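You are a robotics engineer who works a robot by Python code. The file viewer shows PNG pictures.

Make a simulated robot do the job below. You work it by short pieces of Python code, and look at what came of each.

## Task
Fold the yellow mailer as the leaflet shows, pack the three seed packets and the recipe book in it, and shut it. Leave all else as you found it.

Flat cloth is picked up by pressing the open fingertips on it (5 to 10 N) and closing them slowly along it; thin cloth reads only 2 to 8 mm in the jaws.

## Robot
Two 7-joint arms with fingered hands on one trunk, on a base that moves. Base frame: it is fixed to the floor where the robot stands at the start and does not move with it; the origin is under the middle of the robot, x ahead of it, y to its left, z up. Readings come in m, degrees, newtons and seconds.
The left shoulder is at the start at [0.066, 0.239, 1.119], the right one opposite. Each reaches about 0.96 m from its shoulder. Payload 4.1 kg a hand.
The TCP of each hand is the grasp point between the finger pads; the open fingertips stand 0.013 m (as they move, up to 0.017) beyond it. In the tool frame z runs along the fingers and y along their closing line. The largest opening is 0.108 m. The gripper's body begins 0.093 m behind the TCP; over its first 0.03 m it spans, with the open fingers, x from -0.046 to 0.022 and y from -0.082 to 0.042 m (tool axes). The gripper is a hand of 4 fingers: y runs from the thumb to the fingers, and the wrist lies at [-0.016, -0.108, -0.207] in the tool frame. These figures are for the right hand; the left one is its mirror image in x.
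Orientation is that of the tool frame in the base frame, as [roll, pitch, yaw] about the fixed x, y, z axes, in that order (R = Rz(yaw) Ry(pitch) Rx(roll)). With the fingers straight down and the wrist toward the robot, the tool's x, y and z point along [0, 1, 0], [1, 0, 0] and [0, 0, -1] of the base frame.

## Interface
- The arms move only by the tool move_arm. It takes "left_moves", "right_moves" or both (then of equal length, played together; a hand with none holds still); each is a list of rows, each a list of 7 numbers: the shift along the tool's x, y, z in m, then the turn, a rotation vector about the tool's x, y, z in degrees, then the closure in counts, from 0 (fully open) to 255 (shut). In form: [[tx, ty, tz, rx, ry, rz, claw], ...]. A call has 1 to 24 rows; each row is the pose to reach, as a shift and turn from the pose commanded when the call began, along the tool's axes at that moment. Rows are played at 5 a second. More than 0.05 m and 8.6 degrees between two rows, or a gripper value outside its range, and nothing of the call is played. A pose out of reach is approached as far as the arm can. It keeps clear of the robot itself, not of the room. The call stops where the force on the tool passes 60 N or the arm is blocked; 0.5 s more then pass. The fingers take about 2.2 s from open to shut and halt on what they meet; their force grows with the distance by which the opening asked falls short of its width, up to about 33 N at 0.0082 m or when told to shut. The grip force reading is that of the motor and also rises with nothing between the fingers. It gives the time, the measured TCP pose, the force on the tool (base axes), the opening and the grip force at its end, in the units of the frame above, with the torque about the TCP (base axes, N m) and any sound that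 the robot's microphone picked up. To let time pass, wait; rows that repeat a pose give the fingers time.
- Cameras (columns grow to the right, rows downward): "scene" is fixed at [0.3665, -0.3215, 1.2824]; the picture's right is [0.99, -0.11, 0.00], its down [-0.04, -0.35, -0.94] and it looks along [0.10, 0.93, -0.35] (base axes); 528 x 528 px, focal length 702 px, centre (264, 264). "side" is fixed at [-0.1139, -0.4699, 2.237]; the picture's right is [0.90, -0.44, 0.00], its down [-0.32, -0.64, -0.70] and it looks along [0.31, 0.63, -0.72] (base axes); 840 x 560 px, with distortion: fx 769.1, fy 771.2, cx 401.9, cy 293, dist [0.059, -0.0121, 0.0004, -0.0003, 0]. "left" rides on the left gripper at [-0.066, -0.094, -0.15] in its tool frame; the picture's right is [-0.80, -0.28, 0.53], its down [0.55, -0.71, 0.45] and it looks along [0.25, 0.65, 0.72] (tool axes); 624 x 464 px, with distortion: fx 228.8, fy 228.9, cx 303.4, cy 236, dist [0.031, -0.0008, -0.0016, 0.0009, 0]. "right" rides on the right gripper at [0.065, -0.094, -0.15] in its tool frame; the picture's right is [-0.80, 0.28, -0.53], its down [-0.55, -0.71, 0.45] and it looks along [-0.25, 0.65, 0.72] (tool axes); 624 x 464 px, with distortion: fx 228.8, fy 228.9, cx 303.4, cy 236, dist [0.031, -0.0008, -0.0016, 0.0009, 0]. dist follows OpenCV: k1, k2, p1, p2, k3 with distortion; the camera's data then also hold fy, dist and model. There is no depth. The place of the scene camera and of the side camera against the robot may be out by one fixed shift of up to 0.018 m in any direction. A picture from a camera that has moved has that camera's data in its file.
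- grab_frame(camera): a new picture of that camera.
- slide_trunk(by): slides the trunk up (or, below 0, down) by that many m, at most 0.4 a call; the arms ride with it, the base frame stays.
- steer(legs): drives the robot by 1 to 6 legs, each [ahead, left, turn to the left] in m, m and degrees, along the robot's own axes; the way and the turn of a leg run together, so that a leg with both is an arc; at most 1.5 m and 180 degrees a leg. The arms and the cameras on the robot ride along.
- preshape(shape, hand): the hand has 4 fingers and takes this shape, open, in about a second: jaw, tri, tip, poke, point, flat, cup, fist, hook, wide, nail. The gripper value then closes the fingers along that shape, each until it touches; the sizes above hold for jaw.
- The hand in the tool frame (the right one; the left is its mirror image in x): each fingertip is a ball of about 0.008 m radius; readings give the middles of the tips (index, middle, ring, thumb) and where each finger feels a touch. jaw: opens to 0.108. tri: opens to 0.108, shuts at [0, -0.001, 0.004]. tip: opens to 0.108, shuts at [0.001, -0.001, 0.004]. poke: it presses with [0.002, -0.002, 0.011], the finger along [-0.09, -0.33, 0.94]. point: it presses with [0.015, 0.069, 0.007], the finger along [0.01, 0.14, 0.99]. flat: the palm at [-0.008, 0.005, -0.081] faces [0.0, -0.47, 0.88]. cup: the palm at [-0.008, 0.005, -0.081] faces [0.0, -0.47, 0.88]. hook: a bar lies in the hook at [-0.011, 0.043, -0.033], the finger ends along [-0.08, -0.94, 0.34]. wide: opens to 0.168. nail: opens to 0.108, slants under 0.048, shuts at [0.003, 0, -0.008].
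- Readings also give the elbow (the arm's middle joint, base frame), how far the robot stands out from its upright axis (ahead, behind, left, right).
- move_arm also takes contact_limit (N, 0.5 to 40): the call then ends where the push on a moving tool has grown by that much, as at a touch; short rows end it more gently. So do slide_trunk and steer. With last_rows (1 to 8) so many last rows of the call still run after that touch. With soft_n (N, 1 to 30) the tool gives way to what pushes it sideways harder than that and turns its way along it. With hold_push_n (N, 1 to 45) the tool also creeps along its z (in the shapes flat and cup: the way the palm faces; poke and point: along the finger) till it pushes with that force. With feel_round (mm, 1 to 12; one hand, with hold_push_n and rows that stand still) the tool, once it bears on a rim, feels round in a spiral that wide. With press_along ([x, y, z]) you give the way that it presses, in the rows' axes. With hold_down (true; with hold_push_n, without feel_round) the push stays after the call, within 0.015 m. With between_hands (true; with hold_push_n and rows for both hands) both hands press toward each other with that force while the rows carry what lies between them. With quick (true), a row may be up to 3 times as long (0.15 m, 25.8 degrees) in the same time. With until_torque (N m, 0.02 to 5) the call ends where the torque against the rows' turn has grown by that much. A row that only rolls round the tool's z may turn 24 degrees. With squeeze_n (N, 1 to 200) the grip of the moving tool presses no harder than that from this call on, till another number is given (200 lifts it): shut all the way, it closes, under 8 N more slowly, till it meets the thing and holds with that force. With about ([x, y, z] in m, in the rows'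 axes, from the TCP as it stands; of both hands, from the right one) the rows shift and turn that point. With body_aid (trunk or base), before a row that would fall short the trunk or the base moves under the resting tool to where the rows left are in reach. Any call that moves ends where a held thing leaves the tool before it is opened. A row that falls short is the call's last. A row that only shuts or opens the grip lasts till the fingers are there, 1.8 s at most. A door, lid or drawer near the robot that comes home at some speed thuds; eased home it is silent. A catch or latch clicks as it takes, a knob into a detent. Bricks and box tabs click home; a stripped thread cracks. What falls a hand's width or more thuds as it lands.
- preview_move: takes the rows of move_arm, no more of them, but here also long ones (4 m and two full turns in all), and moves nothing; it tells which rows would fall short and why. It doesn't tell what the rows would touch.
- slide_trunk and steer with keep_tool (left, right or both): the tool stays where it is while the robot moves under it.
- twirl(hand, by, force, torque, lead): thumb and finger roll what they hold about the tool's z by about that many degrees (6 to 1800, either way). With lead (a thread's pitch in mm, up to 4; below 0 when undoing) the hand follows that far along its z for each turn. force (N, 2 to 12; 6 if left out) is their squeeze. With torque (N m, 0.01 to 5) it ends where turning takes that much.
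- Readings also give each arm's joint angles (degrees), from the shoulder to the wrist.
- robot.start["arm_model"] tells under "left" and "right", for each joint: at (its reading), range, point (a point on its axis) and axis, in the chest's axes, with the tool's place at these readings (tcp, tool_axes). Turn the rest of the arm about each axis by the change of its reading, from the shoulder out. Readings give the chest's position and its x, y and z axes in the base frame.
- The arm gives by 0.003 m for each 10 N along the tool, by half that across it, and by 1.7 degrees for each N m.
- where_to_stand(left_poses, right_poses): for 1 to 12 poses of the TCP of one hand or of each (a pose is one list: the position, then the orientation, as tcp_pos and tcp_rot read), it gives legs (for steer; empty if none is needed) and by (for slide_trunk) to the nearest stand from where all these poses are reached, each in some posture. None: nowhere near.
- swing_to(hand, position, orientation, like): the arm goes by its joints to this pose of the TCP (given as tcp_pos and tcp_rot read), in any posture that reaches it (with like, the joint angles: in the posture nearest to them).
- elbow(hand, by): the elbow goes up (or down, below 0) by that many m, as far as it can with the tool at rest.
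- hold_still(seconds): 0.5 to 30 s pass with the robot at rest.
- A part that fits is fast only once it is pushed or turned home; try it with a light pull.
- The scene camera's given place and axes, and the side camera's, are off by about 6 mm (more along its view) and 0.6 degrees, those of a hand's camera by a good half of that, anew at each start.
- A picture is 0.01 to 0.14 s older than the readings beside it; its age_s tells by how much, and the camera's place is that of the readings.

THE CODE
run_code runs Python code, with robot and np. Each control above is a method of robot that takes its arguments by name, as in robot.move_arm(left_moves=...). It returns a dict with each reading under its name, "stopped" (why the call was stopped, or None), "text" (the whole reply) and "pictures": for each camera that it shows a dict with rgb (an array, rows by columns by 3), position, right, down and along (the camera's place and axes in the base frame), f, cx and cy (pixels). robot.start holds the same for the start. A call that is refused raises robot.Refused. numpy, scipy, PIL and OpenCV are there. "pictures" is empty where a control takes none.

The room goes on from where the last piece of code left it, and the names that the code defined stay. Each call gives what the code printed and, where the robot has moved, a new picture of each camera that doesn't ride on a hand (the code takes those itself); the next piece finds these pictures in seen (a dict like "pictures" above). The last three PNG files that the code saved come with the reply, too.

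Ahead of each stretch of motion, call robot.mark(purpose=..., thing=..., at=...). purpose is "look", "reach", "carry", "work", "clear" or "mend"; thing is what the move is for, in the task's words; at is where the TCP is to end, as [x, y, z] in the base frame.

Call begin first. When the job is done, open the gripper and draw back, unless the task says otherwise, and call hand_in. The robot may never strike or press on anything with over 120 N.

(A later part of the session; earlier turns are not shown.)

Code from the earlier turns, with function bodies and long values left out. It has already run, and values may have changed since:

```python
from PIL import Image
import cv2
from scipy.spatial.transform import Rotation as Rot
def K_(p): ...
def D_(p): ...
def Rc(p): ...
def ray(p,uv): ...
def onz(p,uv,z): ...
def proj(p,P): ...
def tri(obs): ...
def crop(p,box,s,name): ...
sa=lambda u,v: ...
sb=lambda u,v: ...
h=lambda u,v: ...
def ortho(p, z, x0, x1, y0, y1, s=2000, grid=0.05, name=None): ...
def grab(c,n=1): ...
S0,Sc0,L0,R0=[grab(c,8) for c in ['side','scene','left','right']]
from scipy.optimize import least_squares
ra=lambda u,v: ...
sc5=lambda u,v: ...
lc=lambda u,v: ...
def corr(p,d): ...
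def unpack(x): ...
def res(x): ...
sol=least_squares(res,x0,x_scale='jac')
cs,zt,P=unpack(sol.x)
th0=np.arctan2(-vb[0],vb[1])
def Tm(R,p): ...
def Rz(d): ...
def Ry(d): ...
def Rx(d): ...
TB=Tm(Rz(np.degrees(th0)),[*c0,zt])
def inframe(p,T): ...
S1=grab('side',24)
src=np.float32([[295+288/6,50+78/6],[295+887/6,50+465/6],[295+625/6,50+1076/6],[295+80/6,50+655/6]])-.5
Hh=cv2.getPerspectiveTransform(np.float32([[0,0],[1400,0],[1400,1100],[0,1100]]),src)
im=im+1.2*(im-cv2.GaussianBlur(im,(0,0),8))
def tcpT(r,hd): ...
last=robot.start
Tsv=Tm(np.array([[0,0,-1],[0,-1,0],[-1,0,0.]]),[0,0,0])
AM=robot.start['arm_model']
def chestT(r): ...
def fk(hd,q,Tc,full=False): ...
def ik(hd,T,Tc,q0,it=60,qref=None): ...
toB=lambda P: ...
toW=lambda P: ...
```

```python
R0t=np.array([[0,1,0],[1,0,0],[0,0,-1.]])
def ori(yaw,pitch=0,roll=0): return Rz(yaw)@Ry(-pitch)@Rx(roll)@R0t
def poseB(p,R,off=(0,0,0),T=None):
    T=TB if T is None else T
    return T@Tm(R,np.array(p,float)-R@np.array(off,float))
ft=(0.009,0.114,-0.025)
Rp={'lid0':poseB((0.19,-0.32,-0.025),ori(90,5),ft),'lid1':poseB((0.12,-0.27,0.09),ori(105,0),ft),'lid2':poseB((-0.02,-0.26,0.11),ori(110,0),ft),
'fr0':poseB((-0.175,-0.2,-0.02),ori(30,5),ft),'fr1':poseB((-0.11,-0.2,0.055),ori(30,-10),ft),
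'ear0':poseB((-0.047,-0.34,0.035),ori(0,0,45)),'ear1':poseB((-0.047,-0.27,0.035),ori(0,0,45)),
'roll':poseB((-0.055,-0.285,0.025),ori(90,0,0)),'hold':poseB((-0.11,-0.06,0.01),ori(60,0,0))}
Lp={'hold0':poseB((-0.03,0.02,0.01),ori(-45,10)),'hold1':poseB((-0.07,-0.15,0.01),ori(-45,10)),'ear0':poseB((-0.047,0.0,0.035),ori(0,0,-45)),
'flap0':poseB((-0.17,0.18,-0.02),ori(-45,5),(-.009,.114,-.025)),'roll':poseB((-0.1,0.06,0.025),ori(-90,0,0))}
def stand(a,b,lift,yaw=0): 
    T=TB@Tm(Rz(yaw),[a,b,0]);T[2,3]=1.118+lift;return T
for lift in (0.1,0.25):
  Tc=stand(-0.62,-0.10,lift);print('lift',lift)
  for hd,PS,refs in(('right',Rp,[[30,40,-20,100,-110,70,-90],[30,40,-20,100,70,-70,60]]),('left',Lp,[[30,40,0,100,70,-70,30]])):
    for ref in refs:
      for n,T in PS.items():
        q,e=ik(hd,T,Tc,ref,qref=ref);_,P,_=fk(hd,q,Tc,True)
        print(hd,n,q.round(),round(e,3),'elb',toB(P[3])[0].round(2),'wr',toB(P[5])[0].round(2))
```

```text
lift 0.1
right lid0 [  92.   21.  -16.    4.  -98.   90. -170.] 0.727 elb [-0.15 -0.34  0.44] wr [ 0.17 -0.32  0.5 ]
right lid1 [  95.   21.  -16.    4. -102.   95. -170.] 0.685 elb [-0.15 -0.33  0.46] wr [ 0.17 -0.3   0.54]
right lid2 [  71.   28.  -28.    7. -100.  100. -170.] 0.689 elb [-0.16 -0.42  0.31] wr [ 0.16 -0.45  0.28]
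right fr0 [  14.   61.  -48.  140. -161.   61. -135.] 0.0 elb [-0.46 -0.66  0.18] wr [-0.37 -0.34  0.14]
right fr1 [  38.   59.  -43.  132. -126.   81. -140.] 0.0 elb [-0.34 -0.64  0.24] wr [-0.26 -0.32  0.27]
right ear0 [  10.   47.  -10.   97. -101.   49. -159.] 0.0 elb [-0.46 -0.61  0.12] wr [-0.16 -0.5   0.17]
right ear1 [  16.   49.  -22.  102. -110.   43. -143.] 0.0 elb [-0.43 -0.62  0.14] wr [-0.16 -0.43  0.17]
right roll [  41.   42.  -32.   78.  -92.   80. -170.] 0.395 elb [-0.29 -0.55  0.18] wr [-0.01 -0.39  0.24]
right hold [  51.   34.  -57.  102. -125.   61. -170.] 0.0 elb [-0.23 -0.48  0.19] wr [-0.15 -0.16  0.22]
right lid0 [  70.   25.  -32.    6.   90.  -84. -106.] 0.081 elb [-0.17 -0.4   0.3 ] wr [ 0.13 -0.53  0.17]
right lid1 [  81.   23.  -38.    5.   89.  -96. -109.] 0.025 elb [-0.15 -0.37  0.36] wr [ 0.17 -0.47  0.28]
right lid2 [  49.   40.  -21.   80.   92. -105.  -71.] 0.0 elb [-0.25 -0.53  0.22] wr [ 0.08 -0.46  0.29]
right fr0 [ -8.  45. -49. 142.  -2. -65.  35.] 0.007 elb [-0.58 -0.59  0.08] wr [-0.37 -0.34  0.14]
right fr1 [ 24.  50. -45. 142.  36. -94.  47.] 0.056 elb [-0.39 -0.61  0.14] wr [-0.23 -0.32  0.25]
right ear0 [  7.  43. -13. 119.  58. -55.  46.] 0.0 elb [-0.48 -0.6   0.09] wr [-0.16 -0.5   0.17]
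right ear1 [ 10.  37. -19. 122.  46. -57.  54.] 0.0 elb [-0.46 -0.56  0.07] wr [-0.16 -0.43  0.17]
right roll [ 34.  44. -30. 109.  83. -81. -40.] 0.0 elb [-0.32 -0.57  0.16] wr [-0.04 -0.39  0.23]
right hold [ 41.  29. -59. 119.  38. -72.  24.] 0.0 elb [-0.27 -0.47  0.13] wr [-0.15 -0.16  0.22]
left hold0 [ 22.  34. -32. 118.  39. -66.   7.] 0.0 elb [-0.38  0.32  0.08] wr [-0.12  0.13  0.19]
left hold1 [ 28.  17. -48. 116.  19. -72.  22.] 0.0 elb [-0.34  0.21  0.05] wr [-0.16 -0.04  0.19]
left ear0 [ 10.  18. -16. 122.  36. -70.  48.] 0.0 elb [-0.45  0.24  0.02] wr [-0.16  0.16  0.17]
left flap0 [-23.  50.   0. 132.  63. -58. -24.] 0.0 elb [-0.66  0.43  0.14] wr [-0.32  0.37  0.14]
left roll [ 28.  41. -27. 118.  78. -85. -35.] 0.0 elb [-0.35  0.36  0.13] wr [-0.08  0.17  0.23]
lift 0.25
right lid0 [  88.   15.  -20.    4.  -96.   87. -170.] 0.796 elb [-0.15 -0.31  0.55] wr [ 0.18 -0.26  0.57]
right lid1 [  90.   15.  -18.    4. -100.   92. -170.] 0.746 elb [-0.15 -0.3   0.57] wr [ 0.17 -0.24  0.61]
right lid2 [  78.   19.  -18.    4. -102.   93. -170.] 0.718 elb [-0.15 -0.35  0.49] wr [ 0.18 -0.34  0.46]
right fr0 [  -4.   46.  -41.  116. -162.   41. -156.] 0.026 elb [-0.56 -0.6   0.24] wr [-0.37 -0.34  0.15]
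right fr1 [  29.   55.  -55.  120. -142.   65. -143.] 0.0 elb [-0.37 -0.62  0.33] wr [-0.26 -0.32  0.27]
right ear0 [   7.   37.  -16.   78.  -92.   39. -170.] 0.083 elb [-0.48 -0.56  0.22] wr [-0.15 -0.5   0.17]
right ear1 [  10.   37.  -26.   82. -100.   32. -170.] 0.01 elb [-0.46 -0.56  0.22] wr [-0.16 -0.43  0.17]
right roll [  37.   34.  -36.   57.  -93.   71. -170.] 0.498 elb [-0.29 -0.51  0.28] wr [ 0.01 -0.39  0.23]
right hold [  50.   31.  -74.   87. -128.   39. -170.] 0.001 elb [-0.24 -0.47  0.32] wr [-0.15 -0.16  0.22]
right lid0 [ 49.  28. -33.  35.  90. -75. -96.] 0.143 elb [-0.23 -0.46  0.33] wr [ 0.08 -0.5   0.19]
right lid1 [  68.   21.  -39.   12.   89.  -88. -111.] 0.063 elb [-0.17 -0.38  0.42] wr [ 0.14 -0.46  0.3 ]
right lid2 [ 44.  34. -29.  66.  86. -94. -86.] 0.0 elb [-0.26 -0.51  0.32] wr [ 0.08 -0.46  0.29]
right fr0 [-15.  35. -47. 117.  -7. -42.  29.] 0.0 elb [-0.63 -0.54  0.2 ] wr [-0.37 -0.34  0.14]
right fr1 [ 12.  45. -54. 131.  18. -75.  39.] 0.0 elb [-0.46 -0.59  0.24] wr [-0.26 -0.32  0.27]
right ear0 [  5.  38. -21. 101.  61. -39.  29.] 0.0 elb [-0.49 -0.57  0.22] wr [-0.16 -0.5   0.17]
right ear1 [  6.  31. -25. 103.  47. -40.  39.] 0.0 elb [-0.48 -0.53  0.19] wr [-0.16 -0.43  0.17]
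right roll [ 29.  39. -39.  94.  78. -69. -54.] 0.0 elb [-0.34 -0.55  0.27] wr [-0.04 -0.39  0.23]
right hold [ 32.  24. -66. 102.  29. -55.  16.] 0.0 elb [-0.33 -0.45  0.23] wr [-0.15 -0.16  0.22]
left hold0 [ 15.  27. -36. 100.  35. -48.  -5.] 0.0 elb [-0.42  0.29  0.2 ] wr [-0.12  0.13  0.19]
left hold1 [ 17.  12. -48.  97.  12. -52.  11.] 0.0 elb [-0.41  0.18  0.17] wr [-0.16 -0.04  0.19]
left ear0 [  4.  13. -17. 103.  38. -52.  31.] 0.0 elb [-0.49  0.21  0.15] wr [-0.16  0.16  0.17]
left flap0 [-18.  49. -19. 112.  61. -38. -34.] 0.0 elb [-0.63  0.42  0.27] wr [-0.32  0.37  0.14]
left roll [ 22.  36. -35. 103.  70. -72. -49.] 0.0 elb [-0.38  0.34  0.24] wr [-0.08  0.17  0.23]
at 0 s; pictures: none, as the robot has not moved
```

```python
TH=0.0026
def mir(poly): return [(a,-b) for a,b in poly]
mm=lambda L:np.array(L,float)/1000
PAN={}  # name: parent, polygon, hinge point, outward dir
def addp(n,par,poly,hp,out): PAN[n]=(par,mm(poly),mm(hp),np.array(out,float))
addp('base',None,[(-75.5,-117),(-75.5,117),(75.5,117),(75.5,-117)],(0,0),(1,0))
addp('front','base',[(-75.5,-113.5),(-147.5,-113.5),(-147.5,113.5),(-75.5,113.5)],(-75.5,0),(-1,0))
addp('back','base',[(75.5,-113.5),(147.5,-113.5),(147.5,113.5),(75.5,113.5)],(75.5,0),(1,0))
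addp('lid','back',[(147.5,-107),(295.5,-107),(295.5,107),(147.5,107)],(147.5,0),(1,0))
addp('tuck','lid',[(295.5,-102.5),(343,-102.5),(357,-96.5),(363,-82),(363,82),(357,96.5),(343,102.5),(295.5,102.5)],(295.5,0),(1,0))
for s,sn in((1,'L'),(-1,'R')):
    f=(lambda p:p) if s==1 else mir
    ear=[(79,113.5),(79,183),(82,186),(130,186),(143,162),(145.5,113.5)]
    addp('eB'+sn,'back',f(ear),(0,s*113.5),(0,s))
    addp('eF'+sn,'front',f([(-a,b) for a,b in ear]),(0,s*113.5),(0,s))
    addp('out'+sn,'base',f([(-77,117),(-77,189.5),(77,189.5),(77,117)]),(0,s*117),(0,s))
    addp('sp'+sn,'out'+sn,f([(-73,189.5),(-73,197),(73,197),(73,189.5)]),(0,s*189.5),(0,s))
    addp('in'+sn,'sp'+sn,f([(-73,197),(-70,266.5),(70,266.5),(73,197)]),(0,s*197),(0,s))
    addp('w'+sn,'lid',f([(151,107),(153,118),(166,138),(190,157),(213,170),(266,170),(289,107)]),(0,s*107),(0,s))
def boxT(ang,T):
    out={}
    def get(n):
        if n in out: return out[n]
        par,poly,hp,o=PAN[n]
        if par is None: out[n]=T
        else:
            ax=np.cross([*o,0],[0,0,1]);R=Rot.from_rotvec(ax*np.radians(ang.get(n,0))).as_matrix();p=np.array([*hp,-TH/2])
            out[n]=get(par)@Tm(R,p-R@p)
        return out[n]
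    for n in PAN:get(n)
    return out
def ppt(Ts,n,a,b,h=0):  # point on panel n; h from mid-plane toward the inner face
    return (Ts[n]@np.array([a,b,h-TH/2,1]))[:3]
def overlay(p,ang,T,box=None,s=2,name=None,extra=None,h=TH/2,only=None):
    if box is None: box=(0,0,p['rgb'].shape[1],p['rgb'].shape[0])
    im=np.array(Image.fromarray(p['rgb']).crop(box).resize((int((box[2]-box[0])*s),int((box[3]-box[1])*s)),Image.BICUBIC))
    def dr(P,col):
        c=(P-p['position'])@Rc(p).T;ok=(c[:,2]>0.02)&(np.hypot(c[:,0],c[:,1])<2.4*c[:,2]);uv=(proj(p,P)+.5-np.array(box[:2]))*s-.5
        for i in range(len(P)-1):
            if ok[i] and ok[i+1] and i%2==0: cv2.line(im,tuple((uv[i]*8).astype(int).tolist()),tuple((uv[i+1]*8).astype(int).tolist()),col,1,cv2.LINE_AA,3)
    if ang is not None:
      Ts=boxT(ang,T)
      for n,(par,poly,_,_) in PAN.items():
        if only and n not in only: continue
        for i in range(len(poly)):
            A,B=poly[i],poly[(i+1)%len(poly)];k=max(2,int(np.linalg.norm(B-A)/0.004))
            dr(np.array([ppt(Ts,n,*(A+(B-A)*t),h) for t in np.linspace(0,1,k)]),(255,0,0))
    if extra is not None:
        for uv in (proj(p,extra)+.5-np.array(box[:2]))*s-.5: cv2.drawMarker(im,(int(uv[0]),int(uv[1])),(0,255,255),0,9,1)
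    if name: Image.fromarray(im).save(name)
    return im
JO=np.array([[0.009,0.061,0.004],[-0.01,0.062,0.004],[-0.028,0.062,0],[-0.007,-0.061,0.002]])
JS=np.array([[0.009,0.008,0.004],[-0.01,0.008,0.004],[-0.028,0.008,0],[0.001,-0.009,0.003]])
def jaw(c): return JO+(JS-JO)*c/255
def mx(P,hd): 
    P=np.array(P,float).copy()
    if hd=='left':P[...,0]*=-1
    return P
def hand_spheres(tips,hd):  # tips in right-hand convention
    out=[]
    def cap(n,A,B,r0,r1):
        A=np.array(A,float);B=np.array(B,float);k=max(2,int(np.linalg.norm(B-A)/0.005))
        for t in np.linspace(0,1,k): out.append((n,*(A+(B-A)*t),r0+(r1-r0)*t))
    for i,(n,M) in enumerate(zip(('idx','mid','rng'),([0.011,0.028,-0.078],[-0.012,0.031,-0.077],[-0.035,0.027,-0.079]))):
        M=np.array(M);t=np.array(tips[i]);d=t-M;Ld=np.linalg.norm(d);u=d/Ld;w=np.array([0,u[2],-u[1]]);hh=np.sqrt(max(0,0.0455**2-(Ld/2)**2))
        Pp=M+d*.52+w*hh;cap(n+'1',M,Pp,0.012,0.0105);cap(n+'2',Pp,t,0.0105,0.008);out.append((n+'T',*t,0.008))
    B=np.array([0.0,-0.03,-0.1]);t=np.array(tips[3]);d=t-B;Ld=np.linalg.norm(d);u=d/Ld;w=np.array([0,-u[2],u[1]]);Pp=B+d*.5+w*np.sqrt(max(0,0.0535**2-(Ld/2)**2))
    cap('th1',B,Pp,0.019,0.013);cap('th2',Pp,t,0.012,0.008);out.append(('thT',*t,0.008))
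    for x in(0.006,-0.012,-0.031): cap('palm',[x,0.025,-0.087],[x*.6-.006,-0.045,-0.127],0.015,0.022)
    cap('flange',[-0.016,-0.058,-0.14],[-0.016,-0.07,-0.155],0.036,0.038)
    cap('wrist',[-0.016,-0.09,-0.183],[-0.016,-0.108,-0.207],0.052,0.055)
    cap('cam',[0.02,-0.08,-0.15],[0.068,-0.1,-0.158],0.014,0.022)
    N=[o[0] for o in out];A=np.array([o[1:] for o in out]);A[:,:3]=mx(A[:,:3],hd);return np.array(N),A
def pdist(P,poly):
    E=np.roll(poly,-1,0)-poly;D=P[:,None,:2]-poly[None];t=np.clip((D*E).sum(-1)/(E*E).sum(-1),0,1)
    d=np.linalg.norm(D-t[...,None]*E,axis=-1).min(1);cr=E[None,:,0]*D[...,1]-E[None,:,1]*D[...,0]
    ins=(cr>=-1e-9).all(1)|(cr<=1e-9).all(1);d[ins]=0
    return np.hypot(d,P[:,2]+TH/2)-TH/2
def table_d(Pw):
    P=toB(Pw);dx=np.maximum(np.maximum((-0.158+0.058*P[:,1])-P[:,0],0),0);dy=np.maximum((-0.305-0.055*P[:,0])-P[:,1],0);dz=P[:,2]+TH
    return np.where((dx==0)&(dy==0),dz,np.sqrt(dx**2+dy**2+np.maximum(dz,0)**2))
def world_sph(T,tips,hd):
    N,A=hand_spheres(tips,hd);return N,A[:,:3]@T[:3,:3].T+T[:3,3],A[:,3]
def clear(T,tips,hd,ang,Tb,lim=0.008,other=None):
    N,P,r=world_sph(T,tips,hd);Ts=boxT(ang,Tb);o={}
    for n in PAN:
        Ti=np.linalg.inv(Ts[n]);d=pdist(P@Ti[:3,:3].T+Ti[:3,3],PAN[n][1])-r;i=d.argmin()
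        if d[i]<lim:o[n]=f'{N[i]}:{d[i]*1000:.0f}'
    d=table_d(P)-r;i=d.argmin()
    if d[i]<lim:o['table']=f'{N[i]}:{d[i]*1000:.0f}'
    if other is not None:
        N2,P2,r2=world_sph(*other);D=np.linalg.norm(P[:,None]-P2[None],axis=-1)-r[:,None]-r2[None];i,j=np.unravel_index(D.argmin(),D.shape)
        if D[i,j]<0.03:o['other']=f'{N[i]}-{N2[j]}:{D[i,j]*1000:.0f}'
    return o
# ---- motion helpers
from scipy.spatial.transform import Slerp
CL={'left':0,'right':0}
def cur(hd): return tcpT(last,hd)
def interp(A,B,t):
    rv=Rot.from_matrix(A[:3,:3].T@B[:3,:3]).as_rotvec();return Tm(A[:3,:3]@Rot.from_rotvec(rv*t).as_matrix(),A[:3,3]+(B[:3,3]-A[:3,3])*t)
def dist(A,B): return np.linalg.norm(A[:3,3]-B[:3,3]),np.degrees(Rot.from_matrix(A[:3,:3].T@B[:3,:3]).magnitude())
def resample(way,step=0.04,deg=7.5,n=None,smooth=0):
    # way: list of (T,claw), the first is the start
    if smooth:
        for _ in range(smooth):
            w=[way[0]]
            for i in range(len(way)-1):
                (A,ca),(B,cb)=way[i],way[i+1]
                if i>0:w.append((interp(A,B,.25),ca+(cb-ca)*.25))
                if i<len(way)-2:w.append((interp(A,B,.75),ca+(cb-ca)*.75))
            way=w+[way[-1]]
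    c=[0]
    for (A,ca),(B,cb) in zip(way,way[1:]):
        d,g=dist(A,B);c.append(c[-1]+max(d/step,g/deg,abs(cb-ca)/40,1e-6))
    n=n or max(1,int(np.ceil(c[-1])));o=[]
    for s in np.linspace(0,c[-1],n+1)[1:]:
        i=min(np.searchsorted(c,s,'right')-1,len(way)-2);t=(s-c[i])/(c[i+1]-c[i]);o.append((interp(way[i][0],way[i+1][0],t),way[i][1]+(way[i+1][1]-way[i][1])*t))
    return o
def rows(T0,path):
    o=[]
    for T,c in path:
        D=np.linalg.inv(T0)@T;o.append([*map(float,D[:3,3]),*map(float,Rot.from_matrix(D[:3,:3]).as_rotvec(degrees=True)),float(np.clip(round(c),0,255))])
    return o
LOG=[]
def show(r,hands=('left','right')):
    global last
    last=r;LOG.append({k:v for k,v in r.items() if k!='pictures'})
    print('t',r.get('t'),'stopped:',r['stopped'],{k:v for k,v in r.items() if k not in robot.start and 'touch' not in k})
    for hd in hands:
        print(' ',hd,'B',(toB(r[hd+'_tcp_pos'])[0]*1000).round(1),'F',(np.array(r[hd+'_wrist_force'])@TB[:3,:3]).round(1),'M',(np.array(r[hd+'_torque'])@TB[:3,:3]).round(2),'w',r[hd+'_width'],'g',r[hd+'_grasp_force'],'q',np.round(r[hd+'_joint angles']).astype(int),'elb',toB(r[hd+'_elbow'])[0].round(2),{k:v for k,v in r.items() if 'touch' in k and hd in k})
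    return r
def go(left=None,right=None,T0={},**kw):
    a={}
    for hd,p in(('left',left),('right',right)):
        if p is not None:a[hd+'_moves']=rows(T0.get(hd,cur(hd)),p);CL[hd]=p[-1][1]
    return show(robot.move_arm(**a,**kw),[k[:-6] for k in a] if False else ('left','right'))
def prev(left=None,right=None):
    a={hd+'_moves':rows(cur(hd),p) for hd,p in(('left',left),('right',right)) if p is not None}
    print(robot.preview_move(**a)['text'])
def tipsW(hd,r=None):
    r=r or last;T=tcpT(r,hd);return np.array(r[hd+'_fingertips'])@T[:3,:3].T+T[:3,3]
def eul(T): return Rot.from_matrix(T[:3,:3]).as_euler('xyz',degrees=True).tolist()
def mark(p,thing,T): robot.mark(purpose=p,thing=thing,at=[round(float(v),3) for v in (T[:3,3] if np.ndim(T)==2 else T)])
def holdpose(hd,Tb,mid,yaw,lean,c,dz=0):
    # index and thumb balls level on the board; lean>0 puts the wrist toward the index side
    tp=mx(jaw(c),hd);i,t=tp[0],tp[3];y=(i-t)/np.linalg.norm(i-t);z=np.array([0,0,1.]);z=z-y*(y@z);z/=np.linalg.norm(z);Q=np.array([np.cross(y,z),y,z]).T
    R=ori(yaw,0,lean if hd=='left' else -lean)@Q.T
    return poseB((mid[0],mid[1],0.008+dz),R,(i+t)/2,Tb)
for yaw,lean,c in((-70,25,80),(-70,-25,80)):
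    T=holdpose('left',TB,(-0.01,0.025),yaw,lean,c);print(toB(world_sph(T,jaw(c),'left')[1][-12]).round(3),toB(mx(jaw(c),'left')@T[:3,:3].T+T[:3,3]).round(3).tolist())
    for bk in(110,120,130):print(yaw,lean,bk,clear(T,jaw(c),'left',{'back':bk,'lid':8},TB,0.02))
```

```text
[[-0.125  0.099  0.192]] [[0.005, -0.017, 0.008], [0.021, -0.009, 0.016], [0.033, -0.002, 0.027], [-0.025, 0.067, 0.008]]
-70 25 110 {'base': 'idx2:0', 'back': 'rng2:14', 'lid': 'rng1:11', 'table': 'idx2:3'}
-70 25 120 {'base': 'idx2:0', 'back': 'rng2:3', 'lid': 'palm:-6', 'tuck': 'wrist:-7', 'wL': 'wrist:14', 'table': 'idx2:3'}
-70 25 130 {'base': 'idx2:0', 'back': 'rng2:-8', 'lid': 'flange:-31', 'tuck': 'wrist:-54', 'wL': 'wrist:-4', 'table': 'idx2:3'}
[[0.035 0.157 0.19 ]] [[0.005, -0.017, 0.008], [0.021, -0.009, -0.0], [0.037, -0.001, -0.004], [-0.025, 0.067, 0.008]]
-70 -25 110 {'base': 'mid2:-8', 'back': 'rng1:-12', 'lid': 'flange:-22', 'tuck': 'cam:4', 'wL': 'flange:-22', 'table': 'rng2:-9'}
-70 -25 120 {'base': 'mid2:-8', 'back': 'mid1:-12', 'lid': 'th1:-17', 'tuck': 'cam:-11', 'wL': 'cam:-10', 'table': 'rng2:-9'}
-70 -25 130 {'base': 'mid2:-8', 'back': 'mid1:-11', 'lid': 'th1:-17', 'wL': 'th1:15', 'table': 'rng2:-9'}
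at 0 s; pictures: none, as the robot has not moved
```

```python
SN=[]
def snap(cams=('left','right','side','scene'),n=3):
    d={c:grab(c,n) for c in cams};d['r']={k:v for k,v in last.items() if k!='pictures'};SN.append(d);return d
SN.append(dict(left=L0,right=R0,side=S0,scene=Sc0,r={k:v for k,v in robot.start.items() if k!='pictures'}))
def leg_to(xy,head):
    x,y,hh=last['robot x, y, heading'];ph=np.radians(head-hh);D=Rz(-hh)[:2,:2]@(np.array(xy)-[x,y])
    V=np.eye(2) if abs(ph)<1e-4 else np.array([[np.sin(ph),-(1-np.cos(ph))],[1-np.cos(ph),np.sin(ph)]])/ph
    return [*map(float,np.linalg.solve(V,D)),float(head-hh)]
tgt=toW([-0.585,-0.10,0])[0][:2];print(tgt,leg_to(tgt,17.4))
robot.mark(purpose='reach',thing='yellow mailer',at=[0.45,0.41,0.87])
show(robot.slide_trunk(by=0.15));snap()
r=show(robot.steer(legs=[leg_to(tgt,17.4)]));print(r['text']);d=snap()
Image.fromarray(np.hstack([d['left']['rgb'],d['right']['rgb']])).save('a.png')
```

```text
[-0.06190238  0.11484872] [-0.04172315265859919, 0.12357943351423273, 17.5]
t 2.3 stopped: None {}
  left B [ 20.7 117.2 295.1] F [-0.2 -0.2  1.1] M [ 0.06 -0.02 -0.01] w 0.1076 g 0.0 q [-10  74  33 135  74 -87  32] elb [-0.32  0.34  0.33] {}
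  right B [  -2.3 -298.1  305.5] F [-0.4  0.8 -0.5] M [0.02 0.   0.02] w 0.1078 g 0.0 q [  94   26  -62   98 -120  100  -95] elb [-0.18 -0.61  0.49] {}
t 4.3 stopped: None {}
  left B [-130.4  401.9  297.4] F [ 0.1 -0.8  0.4] M [0.04 0.02 0.03] w 0.1076 g 0.1 q [-10  74  33 135  74 -87  33] elb [-0.52  0.51  0.33] {}
  right B [-29.7  -0.5 306.2] F [-0.6 -0.5  0. ] M [ 0.01 -0.01  0.01] w 0.1078 g 0.1 q [  94   26  -62   98 -120  100  -95] elb [-0.11 -0.35  0.49] {}
t: 4.3
left_tcp_pos: [0.2222, 0.7295, 1.1436]
left_tcp_rot: [-179.8, 0.1, 107.2]
left_wrist_force: [0.3, -0.7, 0.4]
left_torque: [0.03, 0.03, 0.03]
left_width: 0.1076
left_grasp_force: 0.1
left_shape: jaw
left_fingertips: [[-0.0088, 0.0613, 0.0038], [0.0096, 0.0616, 0.0047], [0.0276, 0.0619, -0.0007], [0.0073, -0.0612, 0.0019]]
left_joint angles: [-9.5, 74.0, 32.8, 134.8, 73.6, -86.7, 32.6]
left_elbow: [-0.1828, 0.7195, 1.1769]
right_tcp_pos: [0.4384, 0.3755, 1.1524]
right_tcp_rot: [-179.8, 0.1, 107.3]
right_wrist_force: [-0.4, -0.6, 0.0]
right_torque: [0.01, -0.01, 0.01]
right_width: 0.1078
right_grasp_force: 0.1
right_shape: jaw
right_fingertips: [[0.0095, 0.0607, 0.0039], [-0.0098, 0.0614, 0.0037], [-0.0283, 0.0619, 0.0004], [-0.0071, -0.0615, 0.0019]]
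right_joint angles: [93.6, 25.8, -61.7, 97.7, -120.1, 99.7, -95.0]
right_elbow: [0.4668, 0.017, 1.3378]
trunk travel left (down, up): [-0.773, 0.167]
robot x, y, heading: [-0.0589, 0.1151, 17.3]
stands out: [0.636, 0.289, 0.694, 0.32]
chest position: [-0.0562, 0.1194, 1.2671]
chest axes: [[0.9547, 0.2976, -0.0031], [-0.2977, 0.9547, -0.0024], [0.0023, 0.0032, 1.0]]
at 4 s; pictures: scene, side, a.png
```

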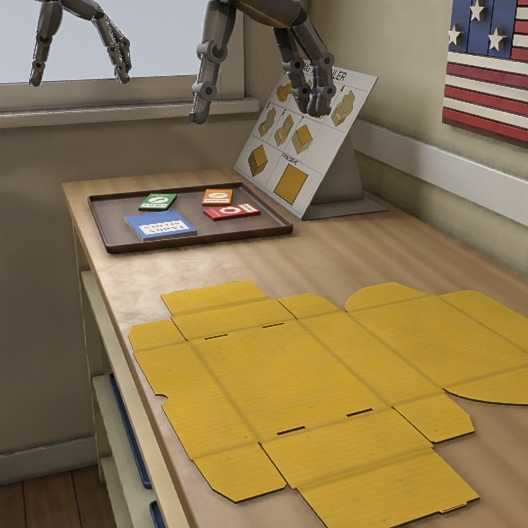

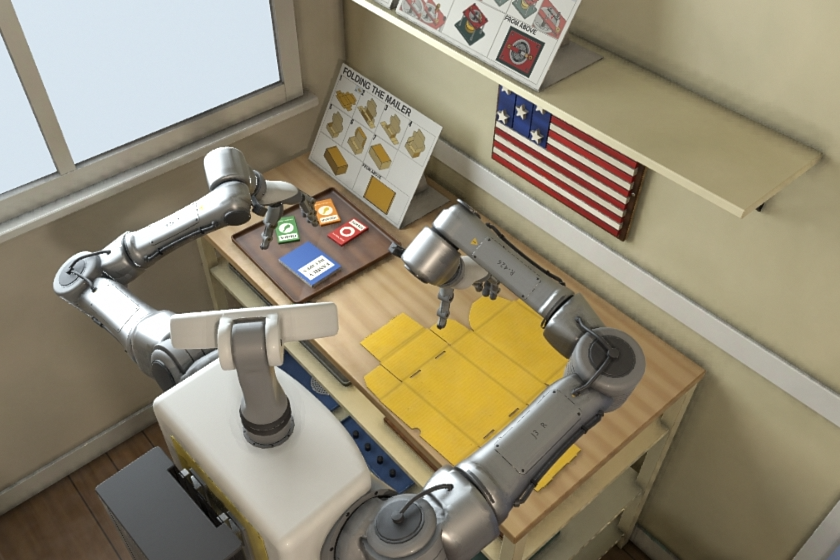

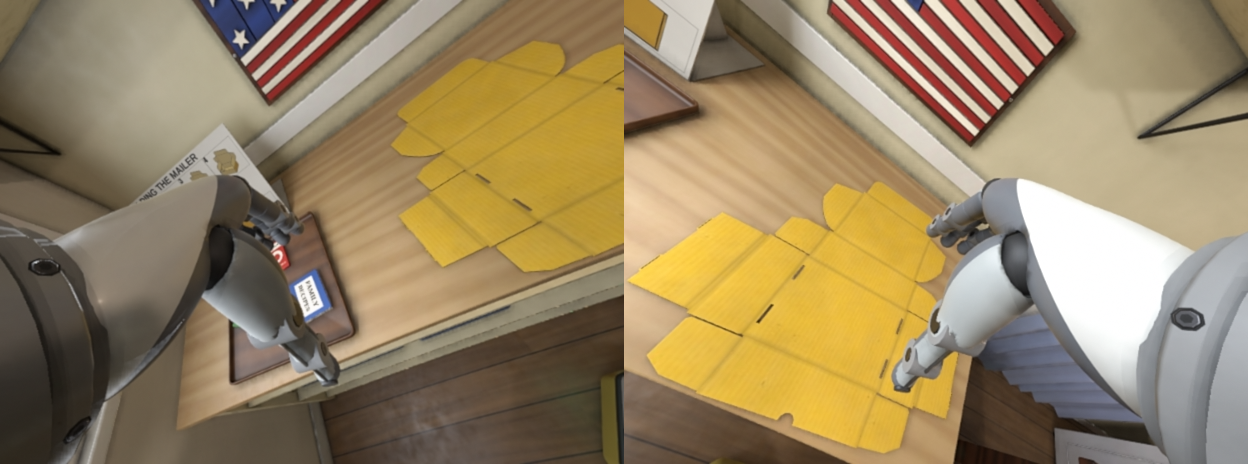

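```python
from scipy.ndimage import map_coordinates,gaussian_filter
def yel(p):
    a=p['rgb'].astype(float);return gaussian_filter((a[...,0]+a[...,1])/2-1.55*a[...,2],0.5)
half=[(-147.5,14),(-147.5,113.5),(-143,162),(-130,186),(-82,186),None,(-73,197),(-70,266.5),(-58,266.5),None,(-22,266.5),(22,266.5),None,(58,266.5),(70,266.5),(73,197),None,(82,186),(130,186),(143,162),(145.5,120),None,(190,157),(213,170),(266,170),(289,107),None,(297,102.5),(340,102.5),None,(363,78),(363,0)]
OP=[];ON=[]
for s in(1,-1):
    for A,B in zip(half,half[1:]):
        if A is None or B is None: continue
        A=np.array(A)*[1,s]/1000;B=np.array(B)*[1,s]/1000;Ln=np.linalg.norm(B-A);u=(B-A)/Ln;n=np.array([-u[1],u[0]])*s
        for t in np.arange(0.004,Ln-0.003,0.005): OP.append([*(A+u*t),0]);ON.append([*n,0])
OP=np.array(OP);ON=np.array(ON)
CAL={k:np.zeros(6) for k in('side','scene','left','right')}
for k,i in(('side',0),('scene',1),('left',2),('right',3)):
    CAL[k]=sol.x[6*i:6*i+6].copy()
    if i<2: CAL[k][:3]+=Rc(SN[0][k])@sol.x[24:27]
def cal(d,c,C=None): return corr(d[c],(C or CAL)[c])
def find_edges(p,Y,P,N,rng=4):
    c=(P-p['position'])@Rc(p).T;uv=proj(p,P);tn=np.cross([0,0,1],N)
    tv=proj(p,P+tn*.001)-uv;tv/=np.linalg.norm(tv,axis=1,keepdims=True);nv=np.c_[-tv[:,1],tv[:,0]];nv*=np.sign(((proj(p,P+N*.001)-uv)*nv).sum(1))[:,None]
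    H,W=Y.shape;ok=(c[:,2]>0.03)&(np.hypot(c[:,0],c[:,1])<2*c[:,2])&(uv[:,0]>6)&(uv[:,0]<W-7)&(uv[:,1]>6)&(uv[:,1]<H-7)
    ts=np.arange(-rng,rng+.01,.1);S_=map_coordinates(Y,[uv[:,1,None]+nv[:,1,None]*ts,uv[:,0,None]+nv[:,0,None]*ts],order=1,mode='nearest')
    hi=S_[:,:8].mean(1);lo=S_[:,-8:].mean(1);ok&=(hi>55)&(lo<35)&(lo>-25)&(hi-lo>45)
    t=((S_-lo[:,None])/np.maximum(hi-lo,1)[:,None]).clip(0,1).sum(1)*.1-rng
    return ok,uv+nv*t[:,None],nv
views=[(0,'left'),(0,'right'),(1,'left'),(1,'right'),(2,'left'),(2,'right'),(0,'side'),(2,'side'),(2,'scene')]
keys=['side','scene','left','right']
def unp(x):
    C={k:x[6*i:6*i+6] for i,k in enumerate(keys)};T=Tm(Rz(x[27]),x[24:27]);return C,T,x[28],x[29]
x=np.r_[np.concatenate([CAL[k] for k in keys]),TB[:3,3],np.degrees(th0),1,0]
Ys={v:yel(SN[v[0]][v[1]]) for v in views}
for it in range(4):
    C,T,sc,gr=unp(x);P=(OP*sc+ON*gr)@T[:3,:3].T+T[:3,3];N=ON@T[:3,:3].T
    ob={v:find_edges(cal(SN[v[0]],v[1],C),Ys[v],P,N,5 if it<2 else 3.5) for v in views}
    def rs(x):
        C,T,sc,gr=unp(x);P=(OP*sc+ON*gr)@T[:3,:3].T+T[:3,3];r=[]
        for v in views:
            ok,e,nv=ob[v];r.append(((proj(cal(SN[v[0]],v[1],C),P[ok])-e[ok])*nv[ok]).sum(1)/1.0)
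        for k in keys:
            r.append(C[k][:3]/(0.012 if k[0]=='s' else .002));r.append(C[k][3:]/np.radians(.45 if k[0]=='s' else .3))
        a=Rc(SN[0]['side']).T@C['side'][:3]-Rc(SN[0]['scene']).T@C['scene'][:3];r.append(a/.007)
        return np.concatenate(r)
    s2=least_squares(rs,x,x_scale='jac',loss='soft_l1');x=s2.x
    print(it,x[24:].round(4),np.median(np.abs(s2.fun)).round(2),[ob[v][0].sum() for v in views])
print(x[:24].reshape(4,6).round(4));print('sd',np.sqrt(np.diag(np.linalg.inv(s2.jac.T@s2.jac)))[24:].round(4))
C,T,sc,gr=unp(x)
overlay(cal(SN[2],'scene',C),{},T,(110,260,528,528),3,'a.png');overlay(cal(SN[2],'right',C),{},T,(0,160,380,464),3,'b.png')
crop(SN[2]['scene'],(180,30,350,135),7,'c.png')
p=cal(SN[2],'side',C)
for uv in((820,152),(745,217)):print([toB(onz(p,uv,z))[0].round(2).tolist() for z in(1.3,1.4,1.5)])
```

```text
0 [ 4.68300e-01  3.86000e-01  8.42800e-01  1.73143e+01  1.00720e+00
 -1.00000e-04] 0.23 [np.int64(145), np.int64(132), np.int64(213), np.int64(144), np.int64(198), np.int64(262), np.int64(200), np.int64(138), np.int64(137)]
1 [ 4.68300e-01  3.86100e-01  8.42700e-01  1.73168e+01  1.00750e+00
 -1.00000e-04] 0.22 [np.int64(145), np.int64(132), np.int64(213), np.int64(144), np.int64(198), np.int64(255), np.int64(200), np.int64(135), np.int64(138)]
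2 [ 4.68200e-01  3.86100e-01  8.42700e-01  1.73179e+01  1.00760e+00
 -1.00000e-04] 0.17 [np.int64(142), np.int64(132), np.int64(217), np.int64(144), np.int64(199), np.int64(262), np.int64(222), np.int64(144), np.int64(134)]
3 [ 4.68100e-01  3.86100e-01  8.42700e-01  1.73201e+01  1.00760e+00
 -1.00000e-04] 0.17 [np.int64(142), np.int64(132), np.int64(217), np.int64(144), np.int64(199), np.int64(260), np.int64(215), np.int64(143), np.int64(134)]
[[ 0.0062  0.0099  0.0002  0.0037 -0.0014 -0.003 ]
 [ 0.0038  0.0159  0.0015  0.0199 -0.001  -0.0012]
 [-0.0002  0.0007 -0.0002 -0.0012 -0.0059  0.0017]
 [ 0.     -0.0025  0.0004 -0.0002 -0.001  -0.0044]]
sd [0.0013 0.0014 0.0015 0.0898 0.0015 0.0001]
[[0.68, -0.3, 0.45], [0.52, -0.34, 0.55], [0.36, -0.37, 0.65]]
[[0.4, -0.3, 0.45], [0.27, -0.34, 0.55], [0.14, -0.37, 0.65]]
at 4 s; pictures: a.png, b.png, c.png
```

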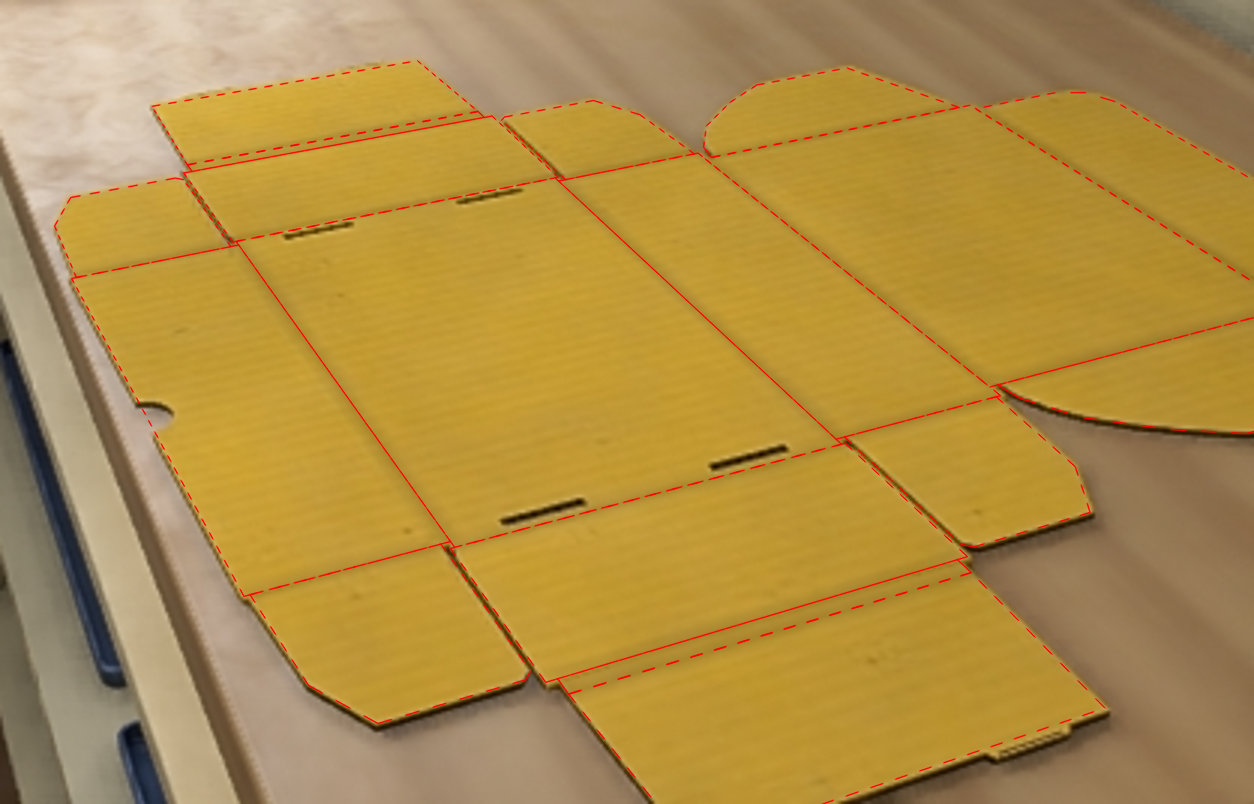

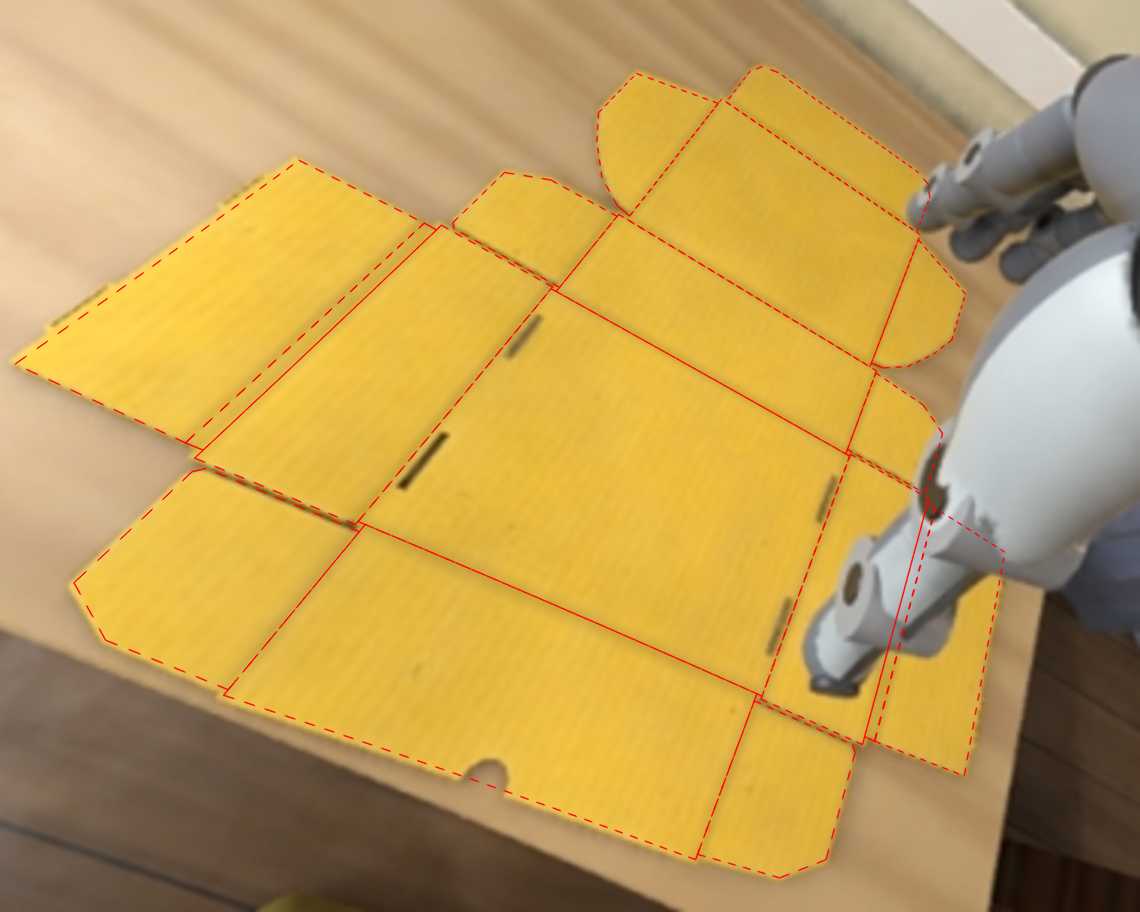

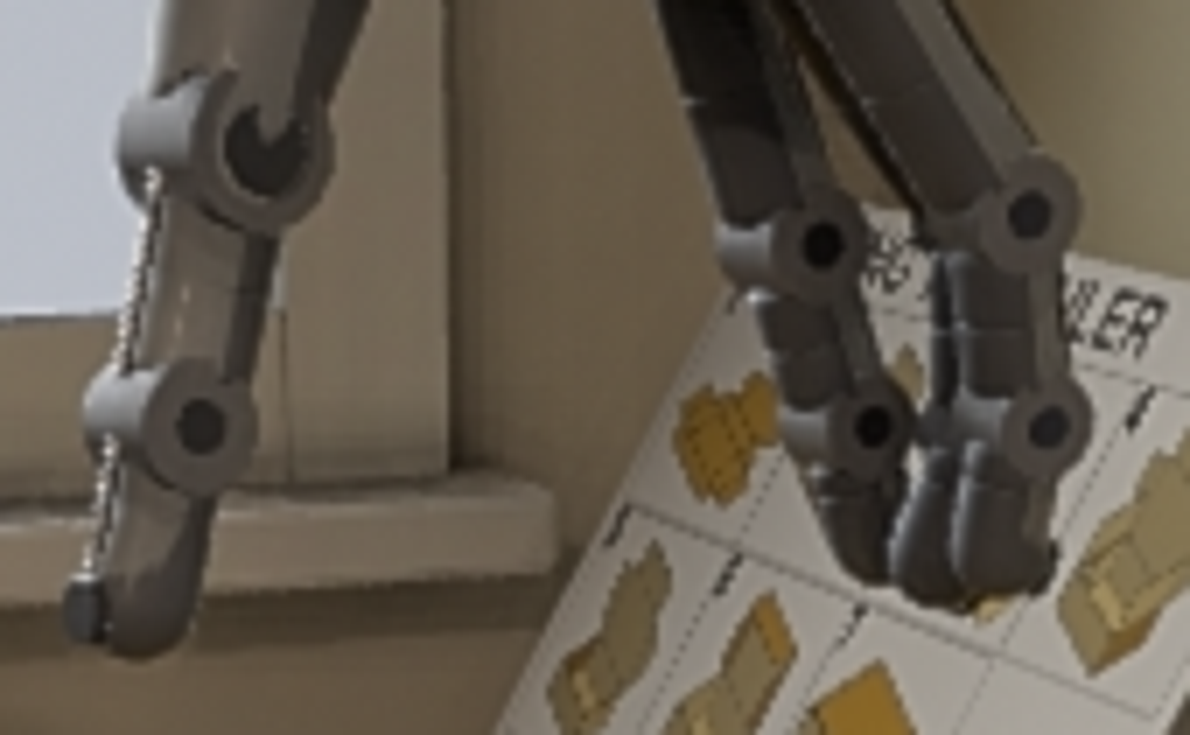

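```python
CAL={k:v.copy() for k,v in C.items()};TB=T.copy();SC=1.0076;TH=0.002
for n in list(PAN): par,poly,hp,o=PAN[n];PAN[n]=(par,poly*SC,hp*SC,o)
OP=OP*SC
mark('reach','yellow mailer: back wall',toW([0.12,-0.47,0.1])[0])
r=show(robot.preshape(shape='flat',hand='right'));print(r['right_fingertips']);FLAT=np.array(r['right_fingertips'])
d=snap(('scene','right'));p=cal(d,'scene')
N,P,rr=world_sph(cur('right'),FLAT,'right')
overlay(p,None,None,(170,0,440,150),4.5,'a.png',extra=P[::2]);crop(d['right'],(200,100,624,464),2.5,'b.png')
```

```text
t 5.2 stopped: None {}
  left B [-132.2  400.8  301. ] F [ 0.5  0.9 -0.1] M [-0.02  0.01  0.01] w 0.1076 g 0.1 q [-10  74  33 135  74 -87  32] elb [-0.52  0.51  0.33] {}
  right B [-31.3  -1.6 309.7] F [-0.7 -0.2 -0.1] M [ 0.03 -0.02 -0.01] w 0.1038 g 0.1 q [  94   26  -62   98 -120  100  -95] elb [-0.11 -0.35  0.5 ] {}
[[0.0131, 0.1034, -0.0255], [-0.0109, 0.1122, -0.0192], [-0.0353, 0.1011, -0.0197], [0.0141, 0.0523, -0.0286]]
at 5 s; pictures: scene, side, a.png, b.png
```

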